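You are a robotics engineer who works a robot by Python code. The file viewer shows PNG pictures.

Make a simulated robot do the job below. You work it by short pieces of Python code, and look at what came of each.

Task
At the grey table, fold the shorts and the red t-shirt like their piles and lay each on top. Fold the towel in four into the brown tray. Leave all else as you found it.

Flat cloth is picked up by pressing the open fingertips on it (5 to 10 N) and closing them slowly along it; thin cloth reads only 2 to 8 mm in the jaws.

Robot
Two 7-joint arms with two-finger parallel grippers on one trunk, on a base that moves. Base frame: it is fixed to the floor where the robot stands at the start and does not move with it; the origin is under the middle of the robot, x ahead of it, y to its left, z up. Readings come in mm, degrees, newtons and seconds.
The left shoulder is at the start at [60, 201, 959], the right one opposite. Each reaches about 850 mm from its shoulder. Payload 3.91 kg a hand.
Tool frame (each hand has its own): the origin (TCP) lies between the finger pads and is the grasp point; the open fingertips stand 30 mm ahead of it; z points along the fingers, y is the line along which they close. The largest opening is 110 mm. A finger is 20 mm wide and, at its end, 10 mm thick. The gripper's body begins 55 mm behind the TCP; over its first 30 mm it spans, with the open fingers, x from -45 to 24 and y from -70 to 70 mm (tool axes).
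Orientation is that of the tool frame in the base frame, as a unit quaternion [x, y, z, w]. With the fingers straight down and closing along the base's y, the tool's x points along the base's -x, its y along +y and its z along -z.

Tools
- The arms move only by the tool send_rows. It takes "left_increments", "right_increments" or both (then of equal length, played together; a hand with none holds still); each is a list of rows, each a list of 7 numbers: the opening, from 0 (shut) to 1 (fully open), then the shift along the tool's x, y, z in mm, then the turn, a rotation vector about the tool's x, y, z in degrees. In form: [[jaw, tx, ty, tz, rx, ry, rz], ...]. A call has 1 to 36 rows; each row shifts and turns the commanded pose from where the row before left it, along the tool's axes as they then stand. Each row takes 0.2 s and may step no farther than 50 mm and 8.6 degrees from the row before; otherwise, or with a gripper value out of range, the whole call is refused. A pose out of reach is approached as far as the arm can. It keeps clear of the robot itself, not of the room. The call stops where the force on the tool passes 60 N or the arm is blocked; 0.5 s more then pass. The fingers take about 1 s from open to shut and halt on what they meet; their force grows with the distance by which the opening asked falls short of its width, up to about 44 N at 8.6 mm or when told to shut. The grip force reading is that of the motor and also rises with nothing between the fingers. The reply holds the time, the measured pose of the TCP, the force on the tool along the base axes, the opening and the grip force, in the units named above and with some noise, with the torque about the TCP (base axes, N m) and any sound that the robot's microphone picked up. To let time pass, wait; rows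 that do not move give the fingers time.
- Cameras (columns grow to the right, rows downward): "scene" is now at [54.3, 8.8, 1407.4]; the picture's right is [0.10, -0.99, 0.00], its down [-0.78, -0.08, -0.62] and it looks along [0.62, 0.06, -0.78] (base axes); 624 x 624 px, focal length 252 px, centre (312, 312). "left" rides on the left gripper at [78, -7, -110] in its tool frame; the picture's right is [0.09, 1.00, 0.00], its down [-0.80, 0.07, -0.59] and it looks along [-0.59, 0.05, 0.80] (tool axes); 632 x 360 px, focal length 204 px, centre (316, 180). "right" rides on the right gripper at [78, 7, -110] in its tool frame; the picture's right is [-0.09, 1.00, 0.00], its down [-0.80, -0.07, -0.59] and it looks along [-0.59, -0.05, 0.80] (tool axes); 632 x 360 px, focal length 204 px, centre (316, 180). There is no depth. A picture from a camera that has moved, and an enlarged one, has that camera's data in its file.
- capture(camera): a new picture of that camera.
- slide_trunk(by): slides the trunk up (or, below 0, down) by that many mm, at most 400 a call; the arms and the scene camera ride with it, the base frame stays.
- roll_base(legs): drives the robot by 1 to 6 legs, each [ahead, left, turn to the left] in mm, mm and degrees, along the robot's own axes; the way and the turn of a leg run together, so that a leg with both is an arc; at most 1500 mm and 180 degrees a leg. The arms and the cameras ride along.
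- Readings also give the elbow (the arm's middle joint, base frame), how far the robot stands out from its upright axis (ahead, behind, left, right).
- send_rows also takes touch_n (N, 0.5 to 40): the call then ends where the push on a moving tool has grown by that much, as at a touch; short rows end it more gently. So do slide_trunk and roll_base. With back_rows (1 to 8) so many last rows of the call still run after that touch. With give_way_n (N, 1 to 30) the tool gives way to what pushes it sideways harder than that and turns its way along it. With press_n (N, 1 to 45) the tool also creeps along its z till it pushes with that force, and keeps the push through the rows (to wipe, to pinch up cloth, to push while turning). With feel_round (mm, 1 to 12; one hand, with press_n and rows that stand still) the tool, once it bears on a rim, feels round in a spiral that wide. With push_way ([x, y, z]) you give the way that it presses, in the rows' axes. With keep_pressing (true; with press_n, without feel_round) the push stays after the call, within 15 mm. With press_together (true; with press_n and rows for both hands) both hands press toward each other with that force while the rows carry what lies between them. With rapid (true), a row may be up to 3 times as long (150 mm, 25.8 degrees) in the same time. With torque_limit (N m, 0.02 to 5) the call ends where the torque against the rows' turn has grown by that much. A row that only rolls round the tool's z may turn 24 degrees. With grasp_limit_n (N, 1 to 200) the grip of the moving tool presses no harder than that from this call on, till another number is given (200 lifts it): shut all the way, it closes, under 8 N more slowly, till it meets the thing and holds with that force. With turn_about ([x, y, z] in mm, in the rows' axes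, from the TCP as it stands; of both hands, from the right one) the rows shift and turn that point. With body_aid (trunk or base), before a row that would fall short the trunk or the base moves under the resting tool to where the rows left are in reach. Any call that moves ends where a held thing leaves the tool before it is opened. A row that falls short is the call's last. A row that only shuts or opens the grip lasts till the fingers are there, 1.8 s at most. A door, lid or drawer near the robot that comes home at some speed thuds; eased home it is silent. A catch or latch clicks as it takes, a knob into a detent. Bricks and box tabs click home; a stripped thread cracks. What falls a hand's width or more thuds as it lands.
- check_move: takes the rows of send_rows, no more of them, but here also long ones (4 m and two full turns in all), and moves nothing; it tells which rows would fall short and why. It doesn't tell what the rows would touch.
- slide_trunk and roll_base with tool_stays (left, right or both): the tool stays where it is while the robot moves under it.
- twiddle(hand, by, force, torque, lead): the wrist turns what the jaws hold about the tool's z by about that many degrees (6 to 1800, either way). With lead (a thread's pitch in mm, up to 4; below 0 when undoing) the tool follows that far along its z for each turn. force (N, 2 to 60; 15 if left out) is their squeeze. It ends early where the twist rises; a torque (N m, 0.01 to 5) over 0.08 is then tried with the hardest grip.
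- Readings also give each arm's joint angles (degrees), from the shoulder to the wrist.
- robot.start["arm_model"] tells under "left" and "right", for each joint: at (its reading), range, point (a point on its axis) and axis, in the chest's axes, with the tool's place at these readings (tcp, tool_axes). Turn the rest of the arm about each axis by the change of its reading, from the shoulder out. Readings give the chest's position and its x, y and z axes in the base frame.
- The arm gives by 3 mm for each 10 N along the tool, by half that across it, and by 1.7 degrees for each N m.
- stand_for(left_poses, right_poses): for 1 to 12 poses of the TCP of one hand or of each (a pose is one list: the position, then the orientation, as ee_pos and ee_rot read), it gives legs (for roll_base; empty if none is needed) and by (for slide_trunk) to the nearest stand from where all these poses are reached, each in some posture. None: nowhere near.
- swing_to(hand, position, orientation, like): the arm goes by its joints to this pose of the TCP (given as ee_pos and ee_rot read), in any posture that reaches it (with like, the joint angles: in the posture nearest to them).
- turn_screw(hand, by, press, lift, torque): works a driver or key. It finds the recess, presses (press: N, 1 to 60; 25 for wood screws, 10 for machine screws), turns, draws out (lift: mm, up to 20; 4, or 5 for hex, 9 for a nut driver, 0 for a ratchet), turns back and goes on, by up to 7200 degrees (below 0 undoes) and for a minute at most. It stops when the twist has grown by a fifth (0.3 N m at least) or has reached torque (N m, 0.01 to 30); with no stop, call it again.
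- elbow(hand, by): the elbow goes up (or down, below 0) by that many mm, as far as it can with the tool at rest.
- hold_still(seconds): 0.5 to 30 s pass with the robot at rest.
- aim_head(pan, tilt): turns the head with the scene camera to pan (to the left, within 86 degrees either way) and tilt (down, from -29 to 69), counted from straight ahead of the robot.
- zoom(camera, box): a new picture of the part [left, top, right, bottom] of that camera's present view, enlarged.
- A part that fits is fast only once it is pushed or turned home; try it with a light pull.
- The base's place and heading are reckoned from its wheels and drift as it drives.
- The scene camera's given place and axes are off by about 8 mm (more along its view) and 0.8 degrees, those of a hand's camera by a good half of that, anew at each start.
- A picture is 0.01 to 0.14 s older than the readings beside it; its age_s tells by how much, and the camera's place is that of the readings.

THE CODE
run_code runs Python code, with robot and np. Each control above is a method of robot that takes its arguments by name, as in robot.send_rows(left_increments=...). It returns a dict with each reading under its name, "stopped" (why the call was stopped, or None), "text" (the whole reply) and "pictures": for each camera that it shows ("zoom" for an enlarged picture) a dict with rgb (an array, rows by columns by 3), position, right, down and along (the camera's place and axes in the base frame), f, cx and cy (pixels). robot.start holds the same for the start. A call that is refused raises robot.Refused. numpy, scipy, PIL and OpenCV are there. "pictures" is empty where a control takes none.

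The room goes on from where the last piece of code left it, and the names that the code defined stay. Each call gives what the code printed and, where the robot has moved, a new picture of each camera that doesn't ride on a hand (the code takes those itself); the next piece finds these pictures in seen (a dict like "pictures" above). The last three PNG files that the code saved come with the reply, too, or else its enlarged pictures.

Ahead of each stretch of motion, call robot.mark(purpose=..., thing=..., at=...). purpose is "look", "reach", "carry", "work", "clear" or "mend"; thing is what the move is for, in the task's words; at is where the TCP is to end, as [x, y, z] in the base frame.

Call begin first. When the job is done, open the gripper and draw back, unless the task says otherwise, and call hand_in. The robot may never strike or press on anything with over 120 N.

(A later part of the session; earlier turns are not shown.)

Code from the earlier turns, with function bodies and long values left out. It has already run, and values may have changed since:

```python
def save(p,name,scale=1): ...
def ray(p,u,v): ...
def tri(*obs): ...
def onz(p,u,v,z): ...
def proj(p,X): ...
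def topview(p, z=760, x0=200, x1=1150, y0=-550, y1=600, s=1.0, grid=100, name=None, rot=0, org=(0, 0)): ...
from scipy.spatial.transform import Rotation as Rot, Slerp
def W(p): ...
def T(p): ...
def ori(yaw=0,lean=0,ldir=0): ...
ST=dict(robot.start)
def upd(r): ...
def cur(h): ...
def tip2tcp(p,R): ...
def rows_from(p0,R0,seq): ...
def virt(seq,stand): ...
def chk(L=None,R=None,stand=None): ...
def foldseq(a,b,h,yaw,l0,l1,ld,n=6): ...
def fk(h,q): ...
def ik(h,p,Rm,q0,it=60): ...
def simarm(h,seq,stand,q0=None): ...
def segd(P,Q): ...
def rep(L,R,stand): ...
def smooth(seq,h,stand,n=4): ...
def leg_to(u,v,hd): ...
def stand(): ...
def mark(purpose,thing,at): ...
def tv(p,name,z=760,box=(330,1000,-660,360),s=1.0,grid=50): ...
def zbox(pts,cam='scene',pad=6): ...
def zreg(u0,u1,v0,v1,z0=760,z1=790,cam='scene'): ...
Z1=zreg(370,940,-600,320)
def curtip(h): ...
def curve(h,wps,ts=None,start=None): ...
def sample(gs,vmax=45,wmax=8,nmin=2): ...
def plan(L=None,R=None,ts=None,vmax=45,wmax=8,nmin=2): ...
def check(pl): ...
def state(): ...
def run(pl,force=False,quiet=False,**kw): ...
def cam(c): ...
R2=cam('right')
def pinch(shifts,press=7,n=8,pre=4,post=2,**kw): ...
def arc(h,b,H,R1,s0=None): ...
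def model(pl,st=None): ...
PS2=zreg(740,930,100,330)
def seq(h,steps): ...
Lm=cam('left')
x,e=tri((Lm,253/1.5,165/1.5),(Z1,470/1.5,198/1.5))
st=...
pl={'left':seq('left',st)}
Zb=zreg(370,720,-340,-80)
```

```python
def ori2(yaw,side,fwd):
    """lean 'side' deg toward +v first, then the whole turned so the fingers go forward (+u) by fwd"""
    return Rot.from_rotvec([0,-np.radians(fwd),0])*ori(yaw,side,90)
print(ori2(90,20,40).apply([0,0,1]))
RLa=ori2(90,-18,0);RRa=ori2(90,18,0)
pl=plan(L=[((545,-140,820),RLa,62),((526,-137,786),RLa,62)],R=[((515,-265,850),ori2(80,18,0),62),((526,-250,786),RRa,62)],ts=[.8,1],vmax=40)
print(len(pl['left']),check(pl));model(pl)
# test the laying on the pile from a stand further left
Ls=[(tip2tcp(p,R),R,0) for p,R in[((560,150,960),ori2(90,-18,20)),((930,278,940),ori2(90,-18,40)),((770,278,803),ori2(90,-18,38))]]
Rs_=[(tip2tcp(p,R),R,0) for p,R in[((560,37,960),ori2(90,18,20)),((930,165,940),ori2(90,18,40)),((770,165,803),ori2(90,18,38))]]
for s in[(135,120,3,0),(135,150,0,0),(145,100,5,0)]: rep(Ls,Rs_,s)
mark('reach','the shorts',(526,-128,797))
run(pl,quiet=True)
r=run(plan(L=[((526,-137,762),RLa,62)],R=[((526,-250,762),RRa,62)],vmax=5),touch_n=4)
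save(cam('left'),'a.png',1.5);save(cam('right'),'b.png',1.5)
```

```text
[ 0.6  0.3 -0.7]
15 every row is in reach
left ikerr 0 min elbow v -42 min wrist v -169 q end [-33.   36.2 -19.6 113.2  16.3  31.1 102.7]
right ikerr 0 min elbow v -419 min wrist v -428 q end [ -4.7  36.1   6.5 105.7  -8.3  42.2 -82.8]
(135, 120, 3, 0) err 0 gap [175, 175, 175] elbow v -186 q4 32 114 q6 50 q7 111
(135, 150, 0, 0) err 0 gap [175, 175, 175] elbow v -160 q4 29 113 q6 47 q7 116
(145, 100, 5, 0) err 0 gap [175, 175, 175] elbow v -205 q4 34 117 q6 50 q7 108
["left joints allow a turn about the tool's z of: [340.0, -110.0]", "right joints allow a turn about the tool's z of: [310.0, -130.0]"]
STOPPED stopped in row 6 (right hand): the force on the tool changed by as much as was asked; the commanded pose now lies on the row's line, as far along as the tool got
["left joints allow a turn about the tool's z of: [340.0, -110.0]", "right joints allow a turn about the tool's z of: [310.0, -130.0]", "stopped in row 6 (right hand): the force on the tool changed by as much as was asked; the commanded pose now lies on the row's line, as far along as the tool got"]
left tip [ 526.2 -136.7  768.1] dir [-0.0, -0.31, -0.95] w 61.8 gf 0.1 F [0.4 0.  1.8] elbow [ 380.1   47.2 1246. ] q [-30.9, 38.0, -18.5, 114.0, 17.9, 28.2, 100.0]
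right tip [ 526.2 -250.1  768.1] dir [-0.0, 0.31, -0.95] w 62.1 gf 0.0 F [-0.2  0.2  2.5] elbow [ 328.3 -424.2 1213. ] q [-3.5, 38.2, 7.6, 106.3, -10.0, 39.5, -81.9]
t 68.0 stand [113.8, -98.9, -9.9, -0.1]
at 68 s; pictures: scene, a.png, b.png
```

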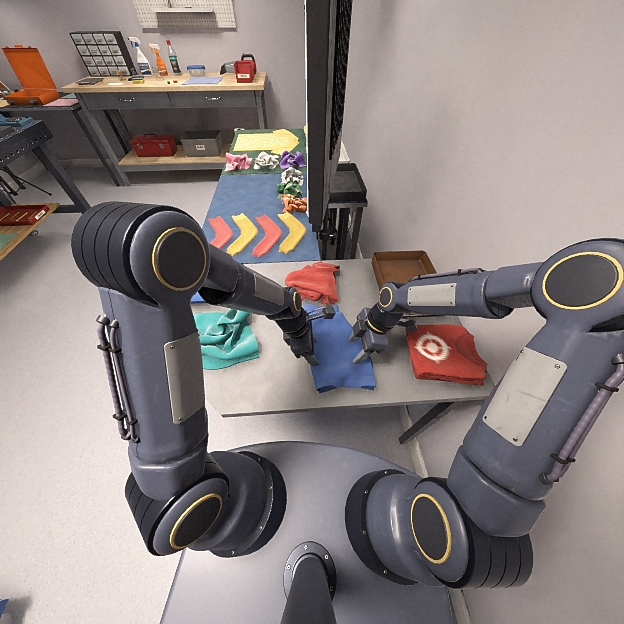

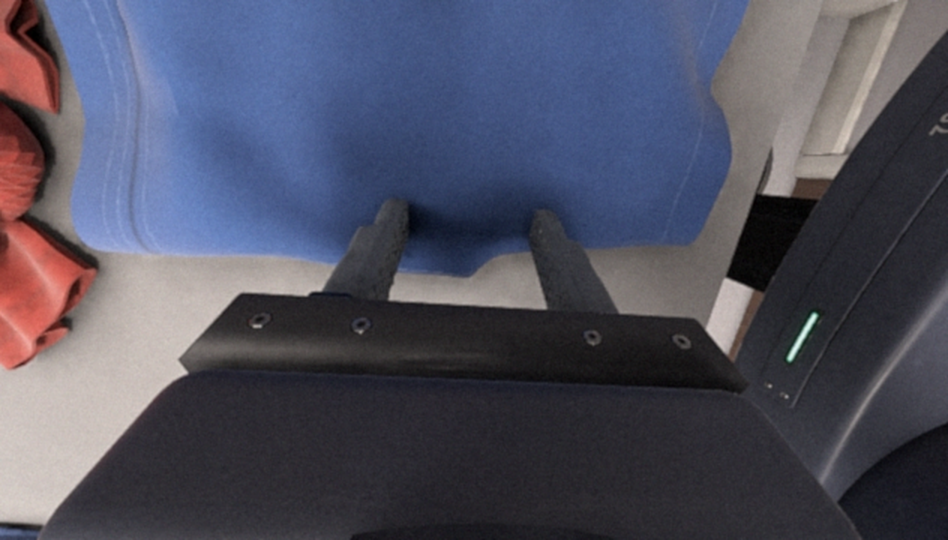

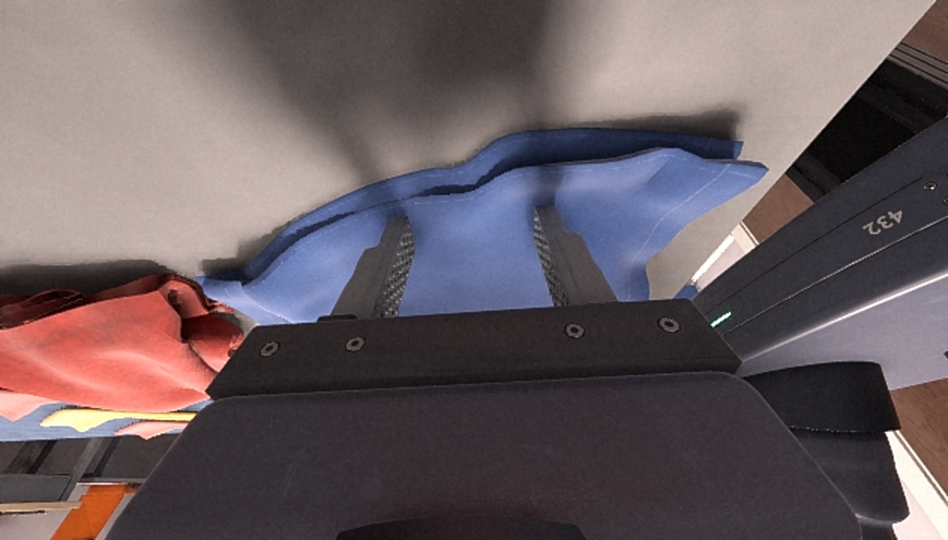

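```python
mark('work','the shorts',(526,-128,797))
r=pinch({'left':(0,0,0),'right':(0,0,0)},press=8,n=10,pre=3,post=3)
save(cam('left'),'a.png',1.5)
assert ST['left_width']>4 and ST['right_width']>4
RLb=ori2(90,-18,20);RRb=ori2(90,18,20)
pl=plan(L=[((530,-136,830),ori2(90,-18,3),0),((560,-135,985),RLb,0)],R=[((530,-251,830),ori2(90,18,3),0),((560,-252,985),RRb,0)],vmax=30)
mark('carry','the shorts',(550,-126,1012))
run(pl)
save(zreg(480,680,-320,-60,z0=800,z1=1000),'b.png',1.5);save(cam('right'),'c.png',1.5)
```

```text
["left joints allow a turn about the tool's z of: [340.0, -110.0]", "right joints allow a turn about the tool's z of: [310.0, -130.0]"]
left tip [ 526.5 -137.9  767.3] dir [0.0, -0.31, -0.95] w 8.1 gf 11.5 F [ 0.1 -1.6  6.5] elbow [ 380.7   45.9 1245. ] q [-31.0, 38.3, -18.5, 114.0, 18.2, 27.9, 100.0]
right tip [ 527.  -249.   767.8] dir [0.01, 0.32, -0.95] w 8.7 gf 38.6 F [1.4 0.8 8.5] elbow [ 328.3 -424.2 1212. ] q [-3.2, 38.2, 7.8, 106.5, -9.9, 38.8, -81.9]
t 76.7 stand [113.8, -98.9, -9.9, 0.0]
["left joints allow a turn about the tool's z of: [310.0, -100.0]", "right joints allow a turn about the tool's z of: [310.0, -100.0]"]
left tip [ 559.6 -135.6  982. ] dir [0.32, -0.31, -0.9] w 7.5 gf 9.2 F [ 0.4 -1.9 -0.5] elbow [ 252.2  123.8 1291. ] q [-60.8, 14.1, -35.8, 105.8, -7.7, 45.3, 124.5]
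right tip [ 560.4 -249.9  981.6] dir [0.32, 0.31, -0.9] w 7.8 gf 34.2 F [ 0.4  1.9 -0.3] elbow [ 199.8 -423.5 1271. ] q [-8.6, 14.3, 13.7, 99.6, -9.2, 52.2, -79.8]
t 78.9 stand [113.8, -98.9, -9.9, 0.0]
at 81 s; pictures: scene, a.png, b.png, c.png
```

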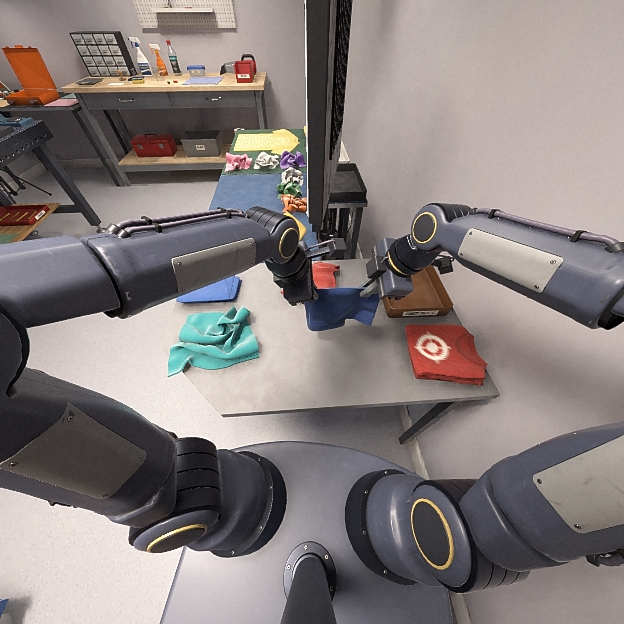

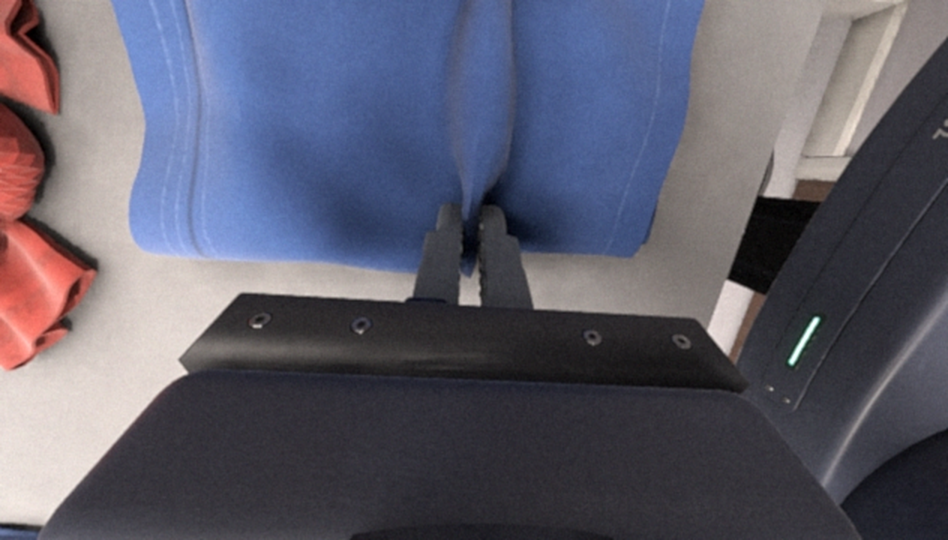

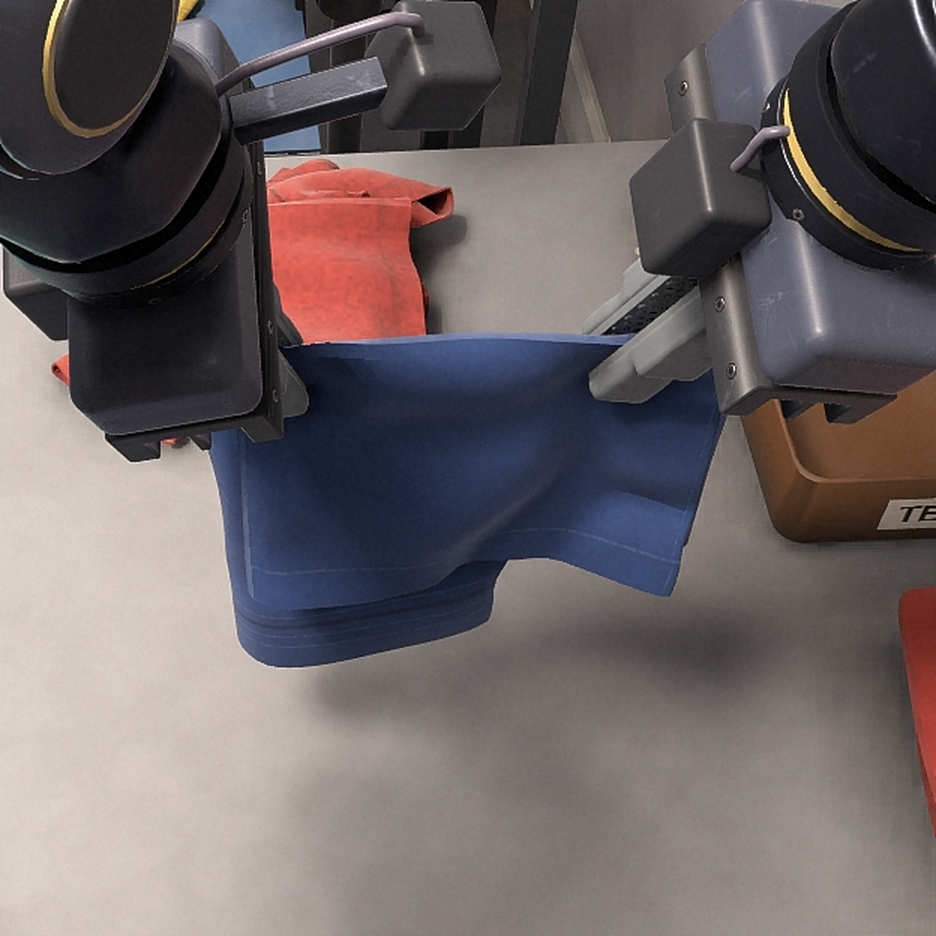

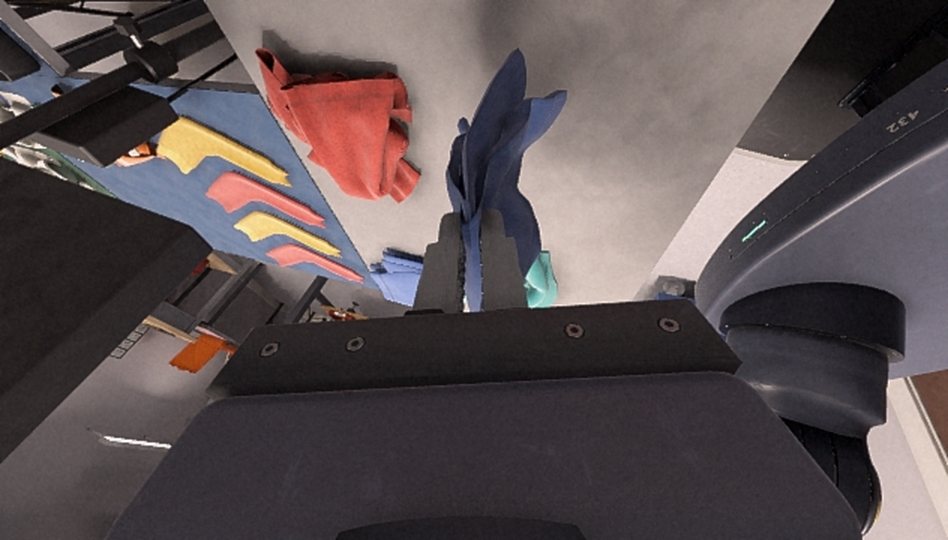

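```python
Lc=cam('left');Rc=cam('right');Sc=cam('scene');save(Lc,'a.png',1.5)
for z in(700,740,780,820): print(z,[T(onz(Sc,*uv,z))[:2] for uv in[(225,450),(290,441),(360,452),(420,478)]])
print(T(tri((R2,312/1.5,311/1.5),(Rc,754/1.5,230/1.5))[0]))
print('tray');PTR=zreg(620,930,-620,-360,z1=820);save(PTR,'b.png',1.5)
PR0=zreg(700,940,-280,-20);save(PR0,'c.png',1.5)
```

```text
700 [array([306.9, 105. ]), array([315.4, -57.2]), array([ 277.7, -230.2]), array([ 213.7, -360.5])]
740 [array([299. ,  93.3]), array([307. , -59.8]), array([ 271.4, -223. ]), array([ 211.1, -345.9])]
780 [array([291. ,  81.5]), array([298.6, -62.3]), array([ 265.1, -215.8]), array([ 208.4, -331.3])]
820 [array([283.1,  69.8]), array([290.2, -64.9]), array([ 258.8, -208.6]), array([ 205.7, -316.7])]
[295.1 -69.3 744.7]
tray
at 83 s; pictures: a.png, b.png, c.png
```

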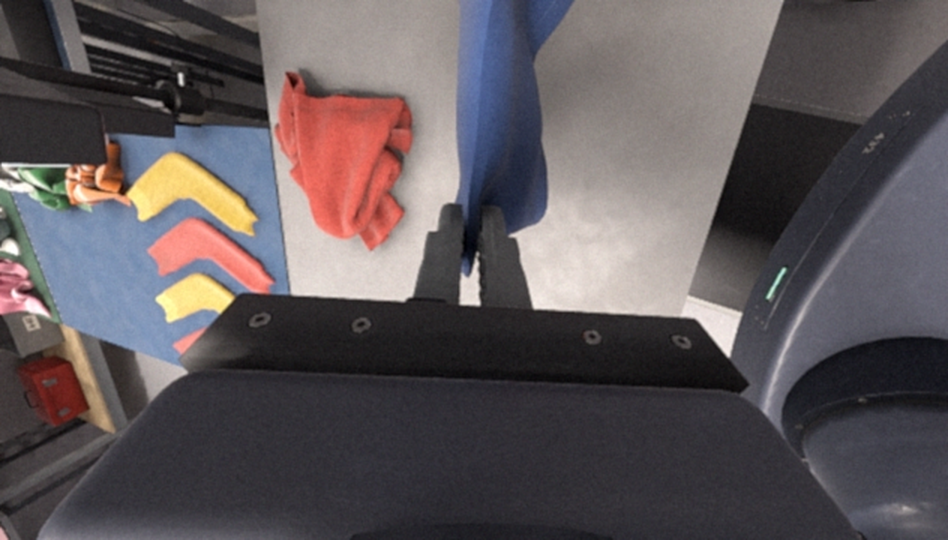

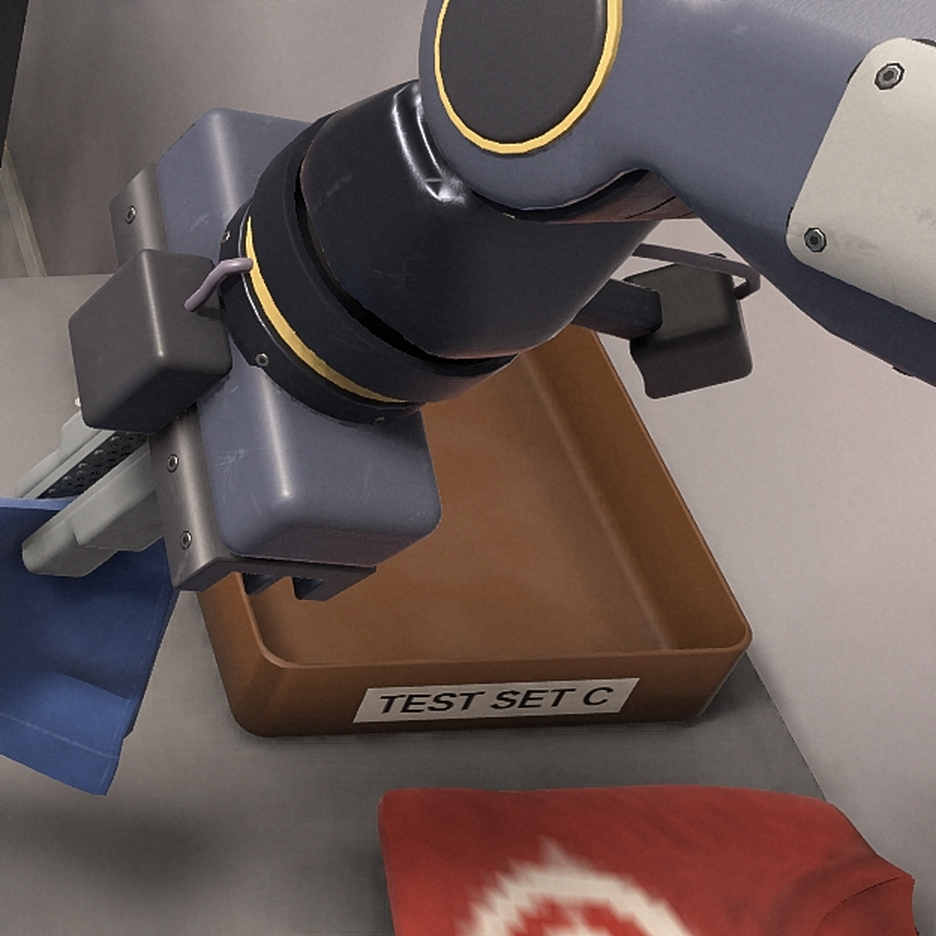

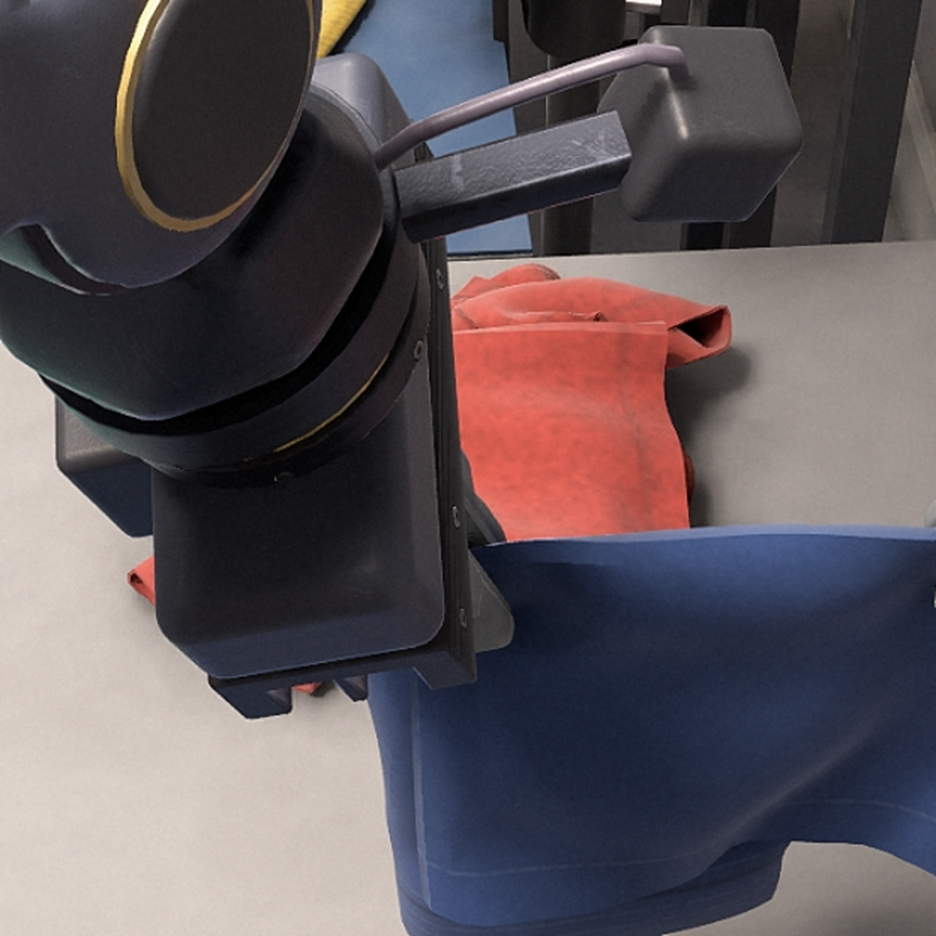

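```python
TL0=zreg(700,940,-280,-20,cam='left');TR0=zreg(700,940,-280,-20,cam='right');save(TL0,'a.png',2);save(TR0,'b.png',2)
lg=leg_to(135,120,3);print(lg)
mark('carry','the shorts',(580,175,1012))
r=upd(robot.roll_base(legs=[lg]));print(r['stopped']);state()
PS3=zreg(700,960,80,340);save(PS3,'c.png',1.5)
```

```text
[8.05330997118083, 220.2219814876361, 12.9]
None
left tip [577.4 184.7 981.4] dir [0.38, -0.23, -0.9] w 7.5 gf 8.9 F [ 1.2 -1.4 -0.3] elbow [ 220.2  369.2 1291. ] q [-60.8, 14.1, -35.8, 105.9, -7.7, 45.2, 124.5]
right tip [603.8  73.5 980.9] dir [0.24, 0.37, -0.9] w 7.5 gf 34.3 F [-0.3  1.3  0.1] elbow [ 291.  -175.7 1271. ] q [-8.6, 14.2, 13.6, 99.7, -9.2, 52.1, -79.7]
t 84.9 stand [134.3, 115.7, 3.2, 0.0]
at 86 s; pictures: scene, a.png, b.png, c.png
```

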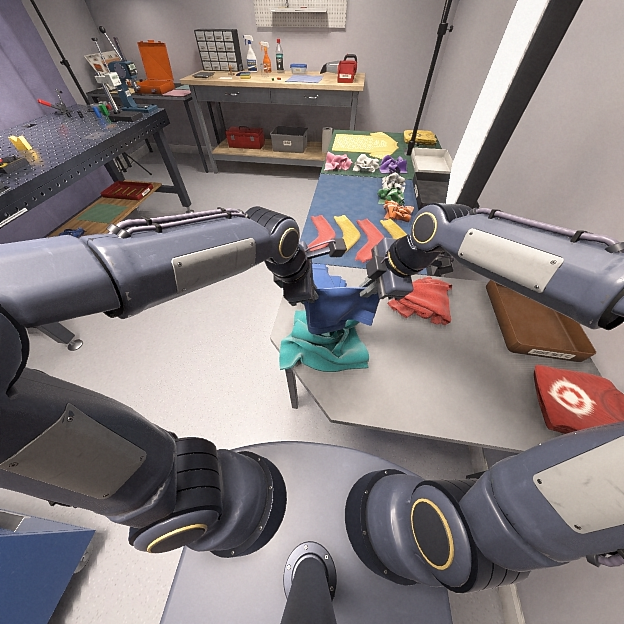

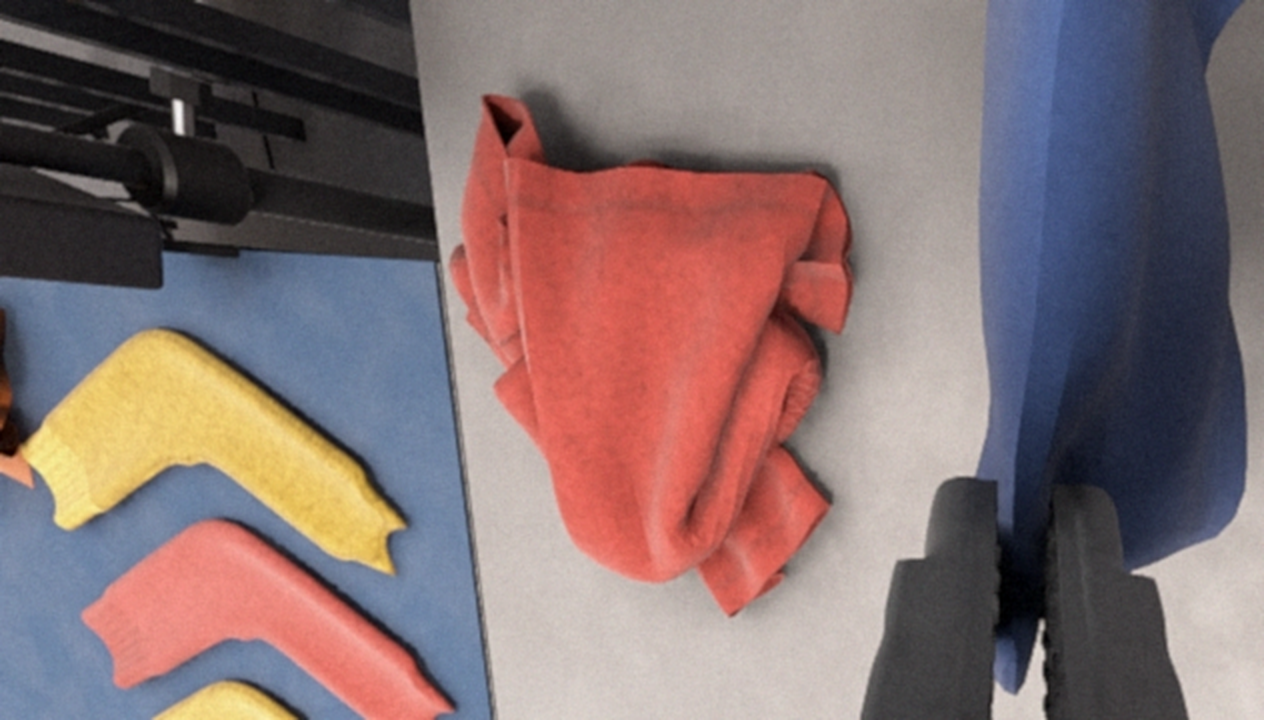

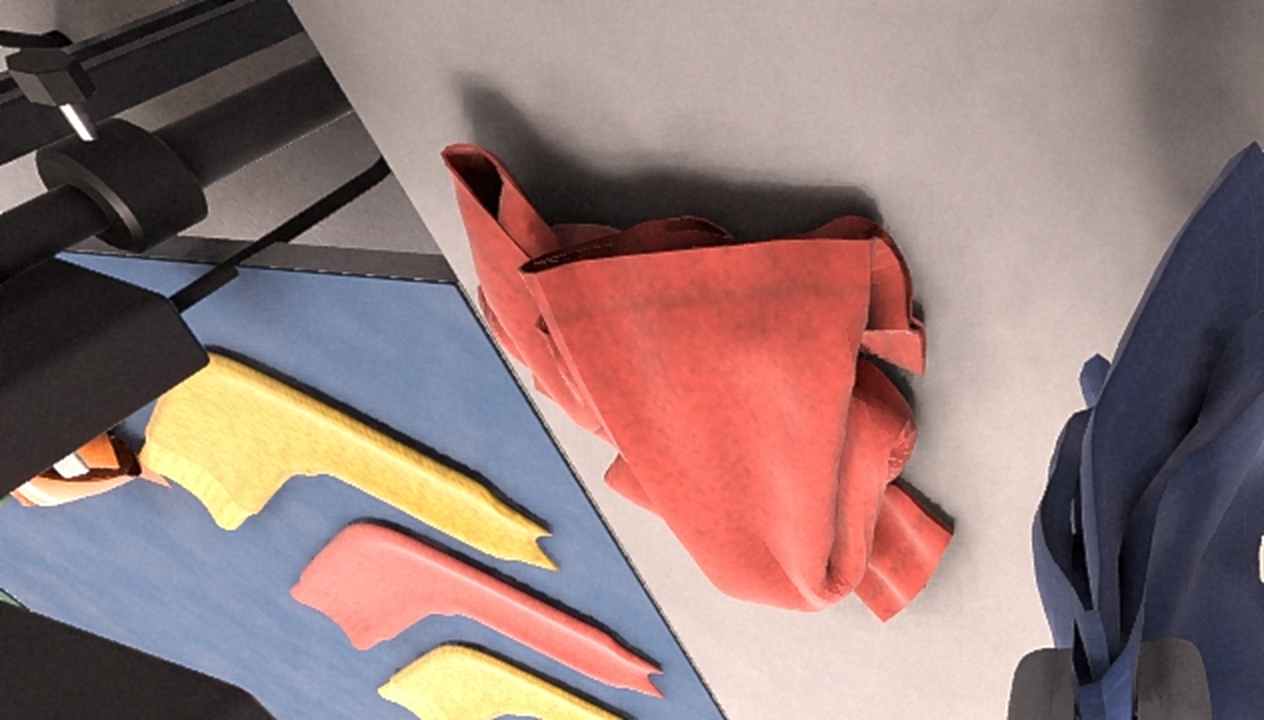

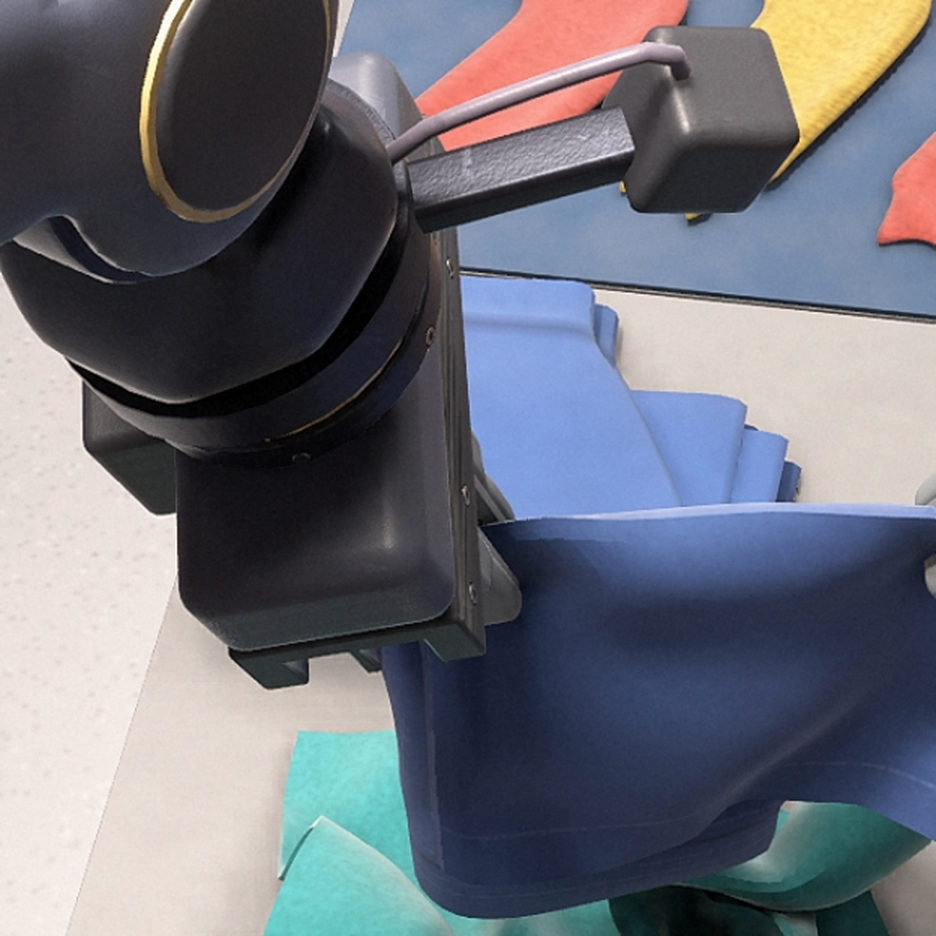

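```python
print('waistR',T(onz(PS3,592/1.5,283/1.5,784)),'was',T(onz(PS2,620/1.5,287/1.5,784)),'hemU',T(onz(PS3,746/1.5,402/1.5,781)),'was',T(onz(PS2,784/1.5,386/1.5,781)))
RLc=ori2(90,-18,38);RRc=ori2(90,18,38)
pl=plan(L=[((760,260,985),ori2(90,-18,30),0),((915,277,955),RLc,0)],R=[((765,148,985),ori2(90,18,30),0),((915,165,955),RRc,0)],ts=[.55,1],vmax=30)
print(len(pl['left']),check(pl));model(pl)
mark('carry','the shorts',(898,286,977))
run(pl)
save(cam('left'),'a.png',1.5);save(cam('right'),'b.png',1.5);Zb=zreg(720,960,80,340,z1=960);save(Zb,'c.png',1.5)
```

```text
waistR [911.2 188.4 784. ] was [913.3 187.2 784. ] hemU [857.9 125.1 781. ] was [859.6 123.1 781. ]
13 every row is in reach
left ikerr 0 min elbow v 340 min wrist v 247 q end [-11.5  59.5 -19.4  34.4  20.7  53.2  73.5]
right ikerr 0 min elbow v -173 min wrist v -5 q end [-16.1  64.1   8.2  32.7 -23.4  49.4 -72.6]
["left joints allow a turn about the tool's z of: [260.0, -100.0]", "right joints allow a turn about the tool's z of: [260.0, -100.0]"]
left tip [914.9 277.5 954.9] dir [0.59, -0.31, -0.75] w 7.5 gf 9.0 F [ 1.1 -0.3 -0.4] elbow [ 462.4  343.5 1148. ] q [-11.8, 57.9, -18.4, 36.8, 19.5, 52.0, 73.8]
right tip [915.1 165.4 954.9] dir [0.58, 0.31, -0.75] w 7.5 gf 34.1 F [0.  0.3 0.1] elbow [ 491.3  -39.2 1132. ] q [-16.1, 63.0, 8.3, 34.3, -23.7, 49.0, -72.4]
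t 92.5 stand [134.3, 115.8, 3.2, 0.0]
at 94 s; pictures: scene, a.png, b.png, c.png
```

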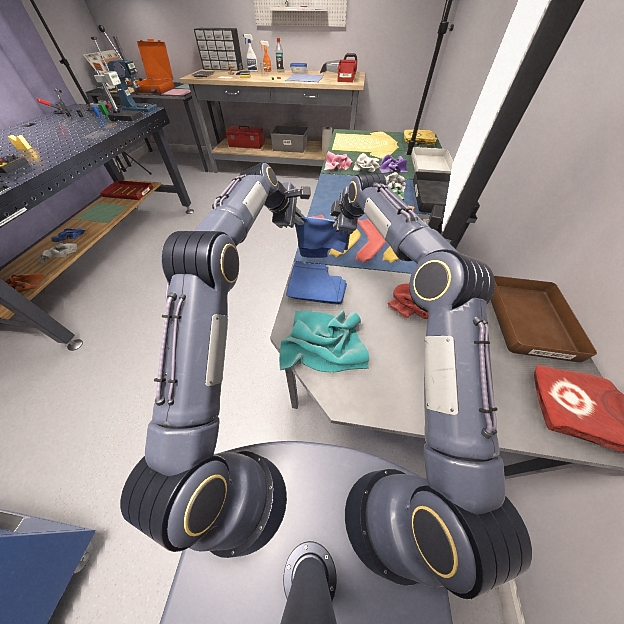

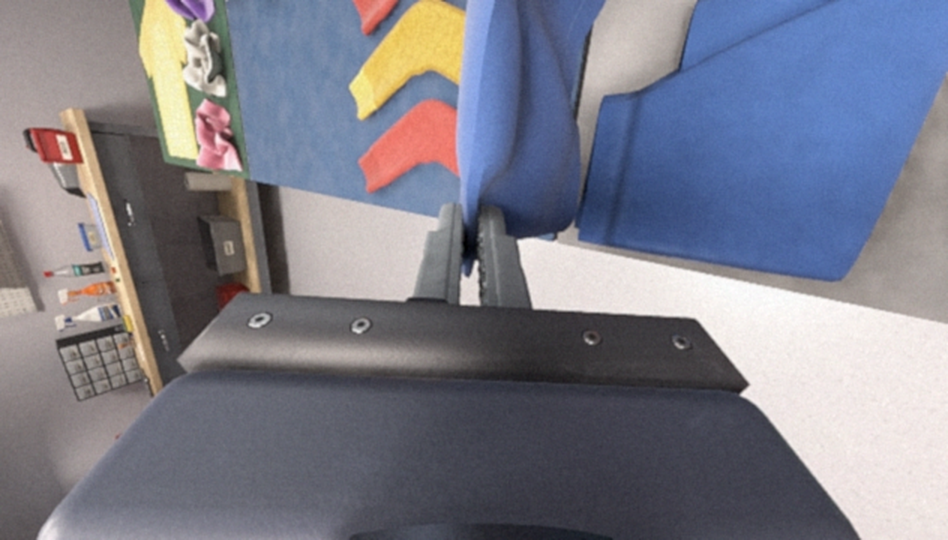

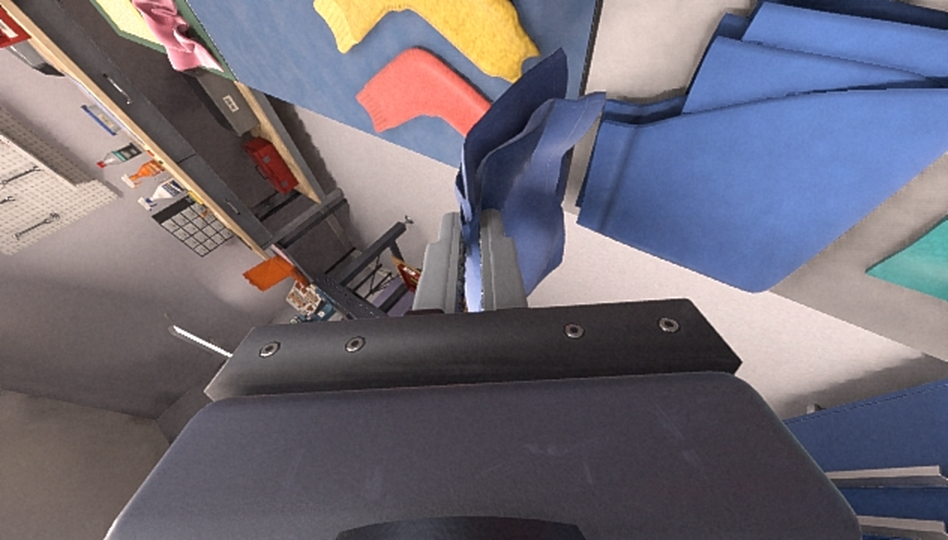

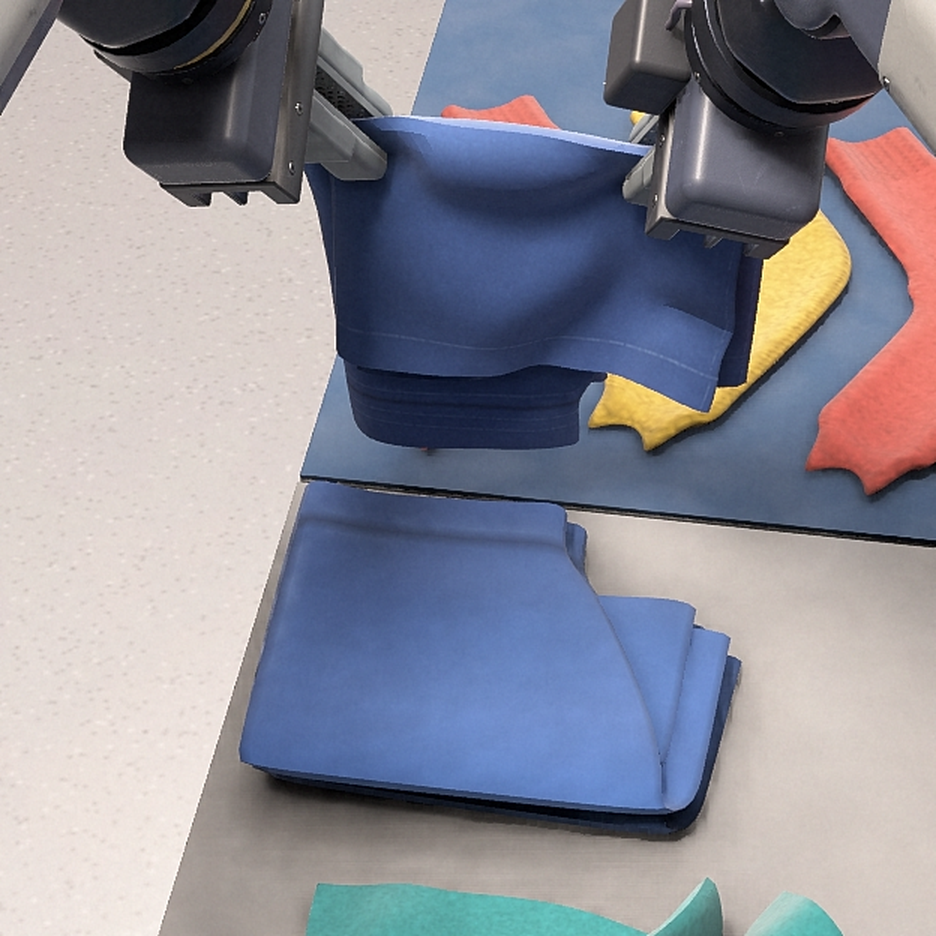

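```python
Rc=cam('right')
x,e=tri((Zb,707/1.5,411/1.5),(Rc,603/1.5,93/1.5));print('near leg hem corner',T(x),e)
x,e=tri((Zb,746/1.5,384/1.5),(Rc,561/1.5,48/1.5));print('far leg hem corner',T(x),e)
print('waist bottom',[T(onz(Zb,470/1.5,448/1.5,z)) for z in(800,815)])
pl=plan(L=[((892,279,925),RLc,0),((850,279,893),RLc,0),((812,279,855),RLc,0)],R=[((892,167,925),RRc,0),((850,167,893),RRc,0),((812,167,855),RRc,0)],vmax=16)
mark('carry','the shorts',(795,288,877))
run(pl)
save(cam('left'),'a.png',1.5);save(cam('right'),'b.png',1.5);Zb=zreg(720,960,80,340,z1=860);save(Zb,'c.png',1.5)
```

```text
near leg hem corner [894.2 131.1 858.3] [1.6, 1.6]
far leg hem corner [925.  116.4 850.8] [2.0, 2.0]
waist bottom [array([924.8, 233.9, 800. ]), array([906.6, 231.3, 815. ])]
["left joints allow a turn about the tool's z of: [290.0, -140.0]", "right joints allow a turn about the tool's z of: [300.0, -140.0]"]
left tip [811.8 278.8 855. ] dir [0.59, -0.31, -0.75] w 7.5 gf 8.3 F [ 1.1 -0.3  0.2] elbow [ 410.2  383.2 1201. ] q [-9.1, 43.8, -10.4, 80.8, 23.6, 22.2, 58.9]
right tip [811.7 166.4 855.4] dir [0.58, 0.31, -0.75] w 7.5 gf 33.9 F [-0.1  0.3  0.2] elbow [ 445.8  -51.4 1193. ] q [-21.3, 50.6, -3.5, 78.2, -29.5, 18.3, -54.8]
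t 97.2 stand [134.3, 115.8, 3.2, 0.0]
at 97 s; pictures: scene, a.png, b.png, c.png
```

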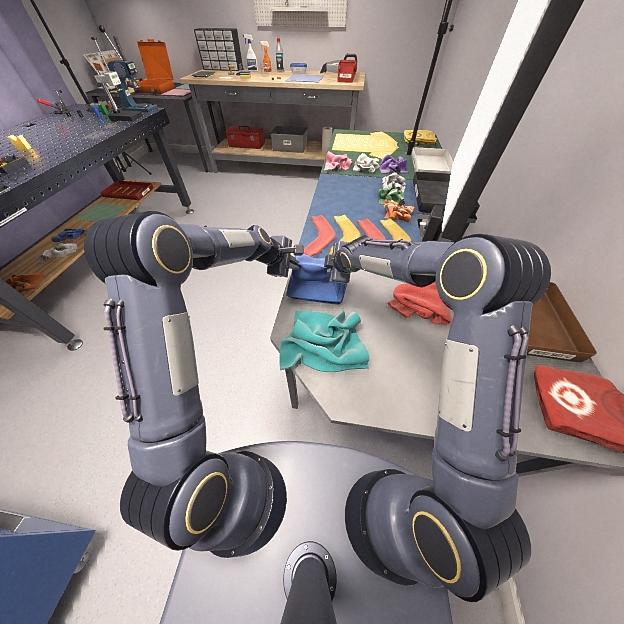

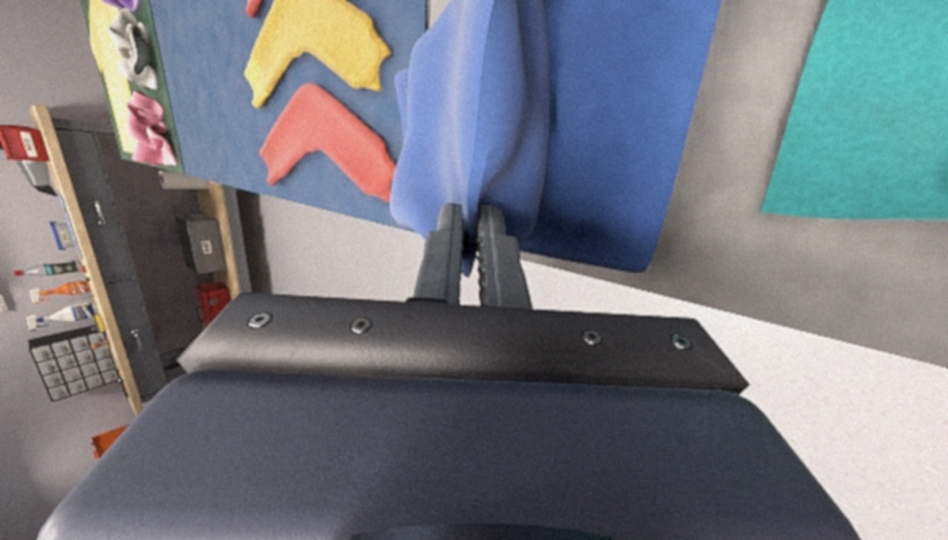

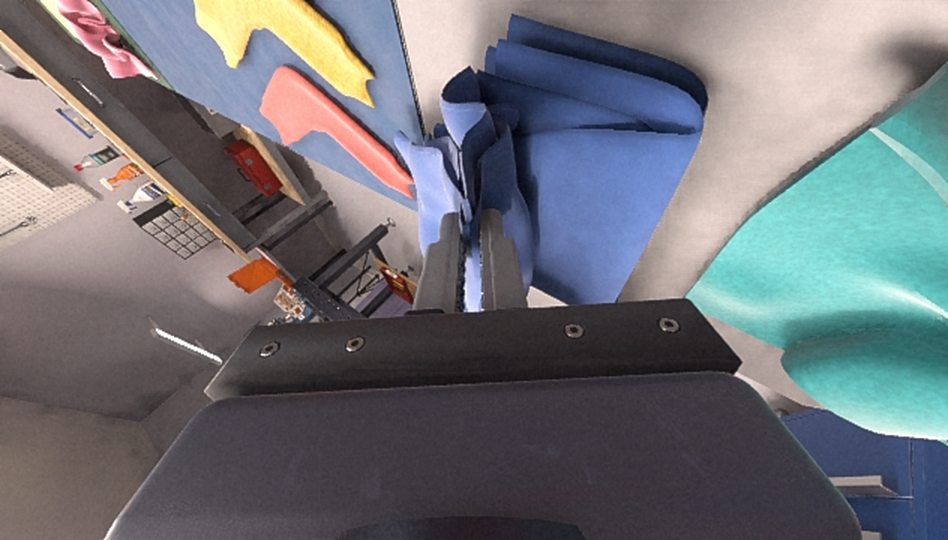

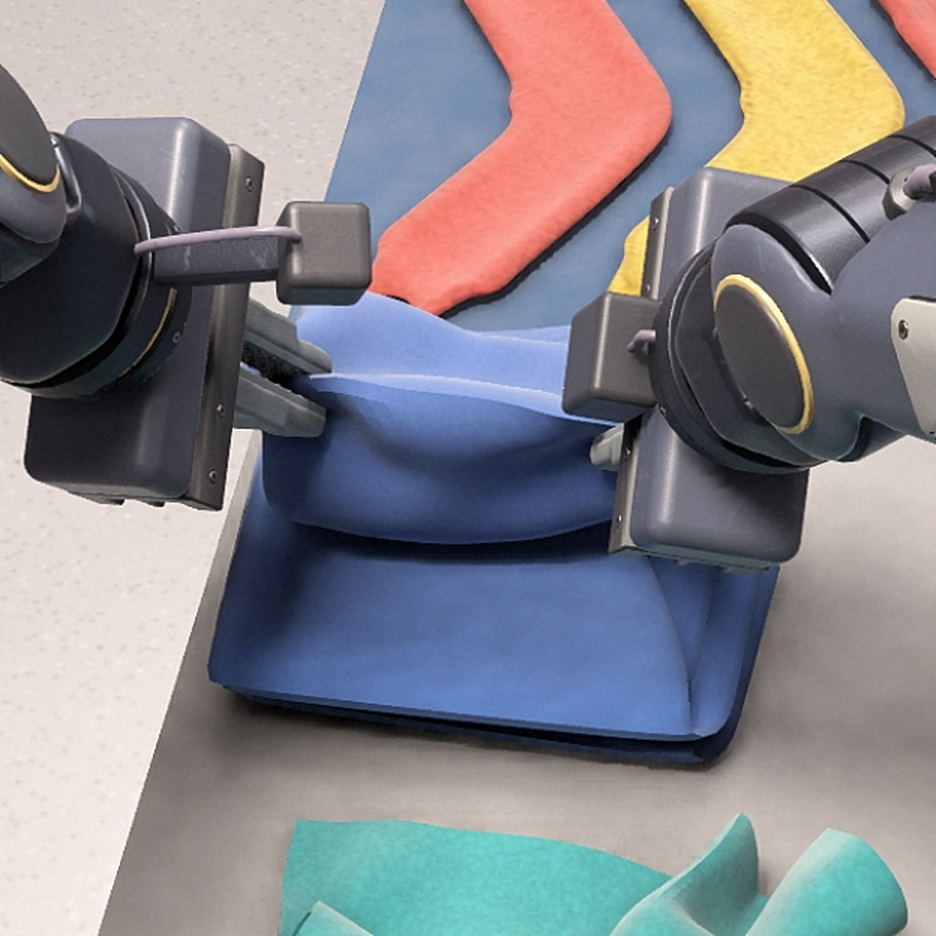

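```python
RLd=ori2(90,-18,36);RRd=ori2(90,18,36)
pl=plan(L=[((778,280,822),RLc,0),((757,280,808),RLd,0)],R=[((778,168,822),RRc,0),((757,168,808),RRd,0)],vmax=14)
mark('carry','the shorts',(740,289,831))
run(pl)
save(cam('left'),'a.png',1.5);save(cam('right'),'b.png',1.5);Zb=zreg(720,960,80,340,z1=830);save(Zb,'c.png',1.5)
```

```text
["left joints allow a turn about the tool's z of: [300.0, -150.0]", "right joints allow a turn about the tool's z of: [310.0, -160.0]"]
left tip [757.8 280.1 809.2] dir [0.56, -0.31, -0.77] w 7.5 gf 8.4 F [1.2 0.1 0.3] elbow [ 401.3  407.  1203. ] q [-3.9, 41.3, -4.6, 94.1, 25.3, 12.7, 53.2]
right tip [757.1 168.7 808.3] dir [0.57, 0.31, -0.77] w 7.5 gf 33.8 F [ 0.8 -0.3  1.1] elbow [ 429.2  -22.4 1204. ] q [-29.1, 50.5, -13.4, 91.3, -30.0, 6.8, -46.7]
t 99.0 stand [134.3, 115.8, 3.2, 0.0]
at 102 s; pictures: scene, a.png, b.png, c.png
```

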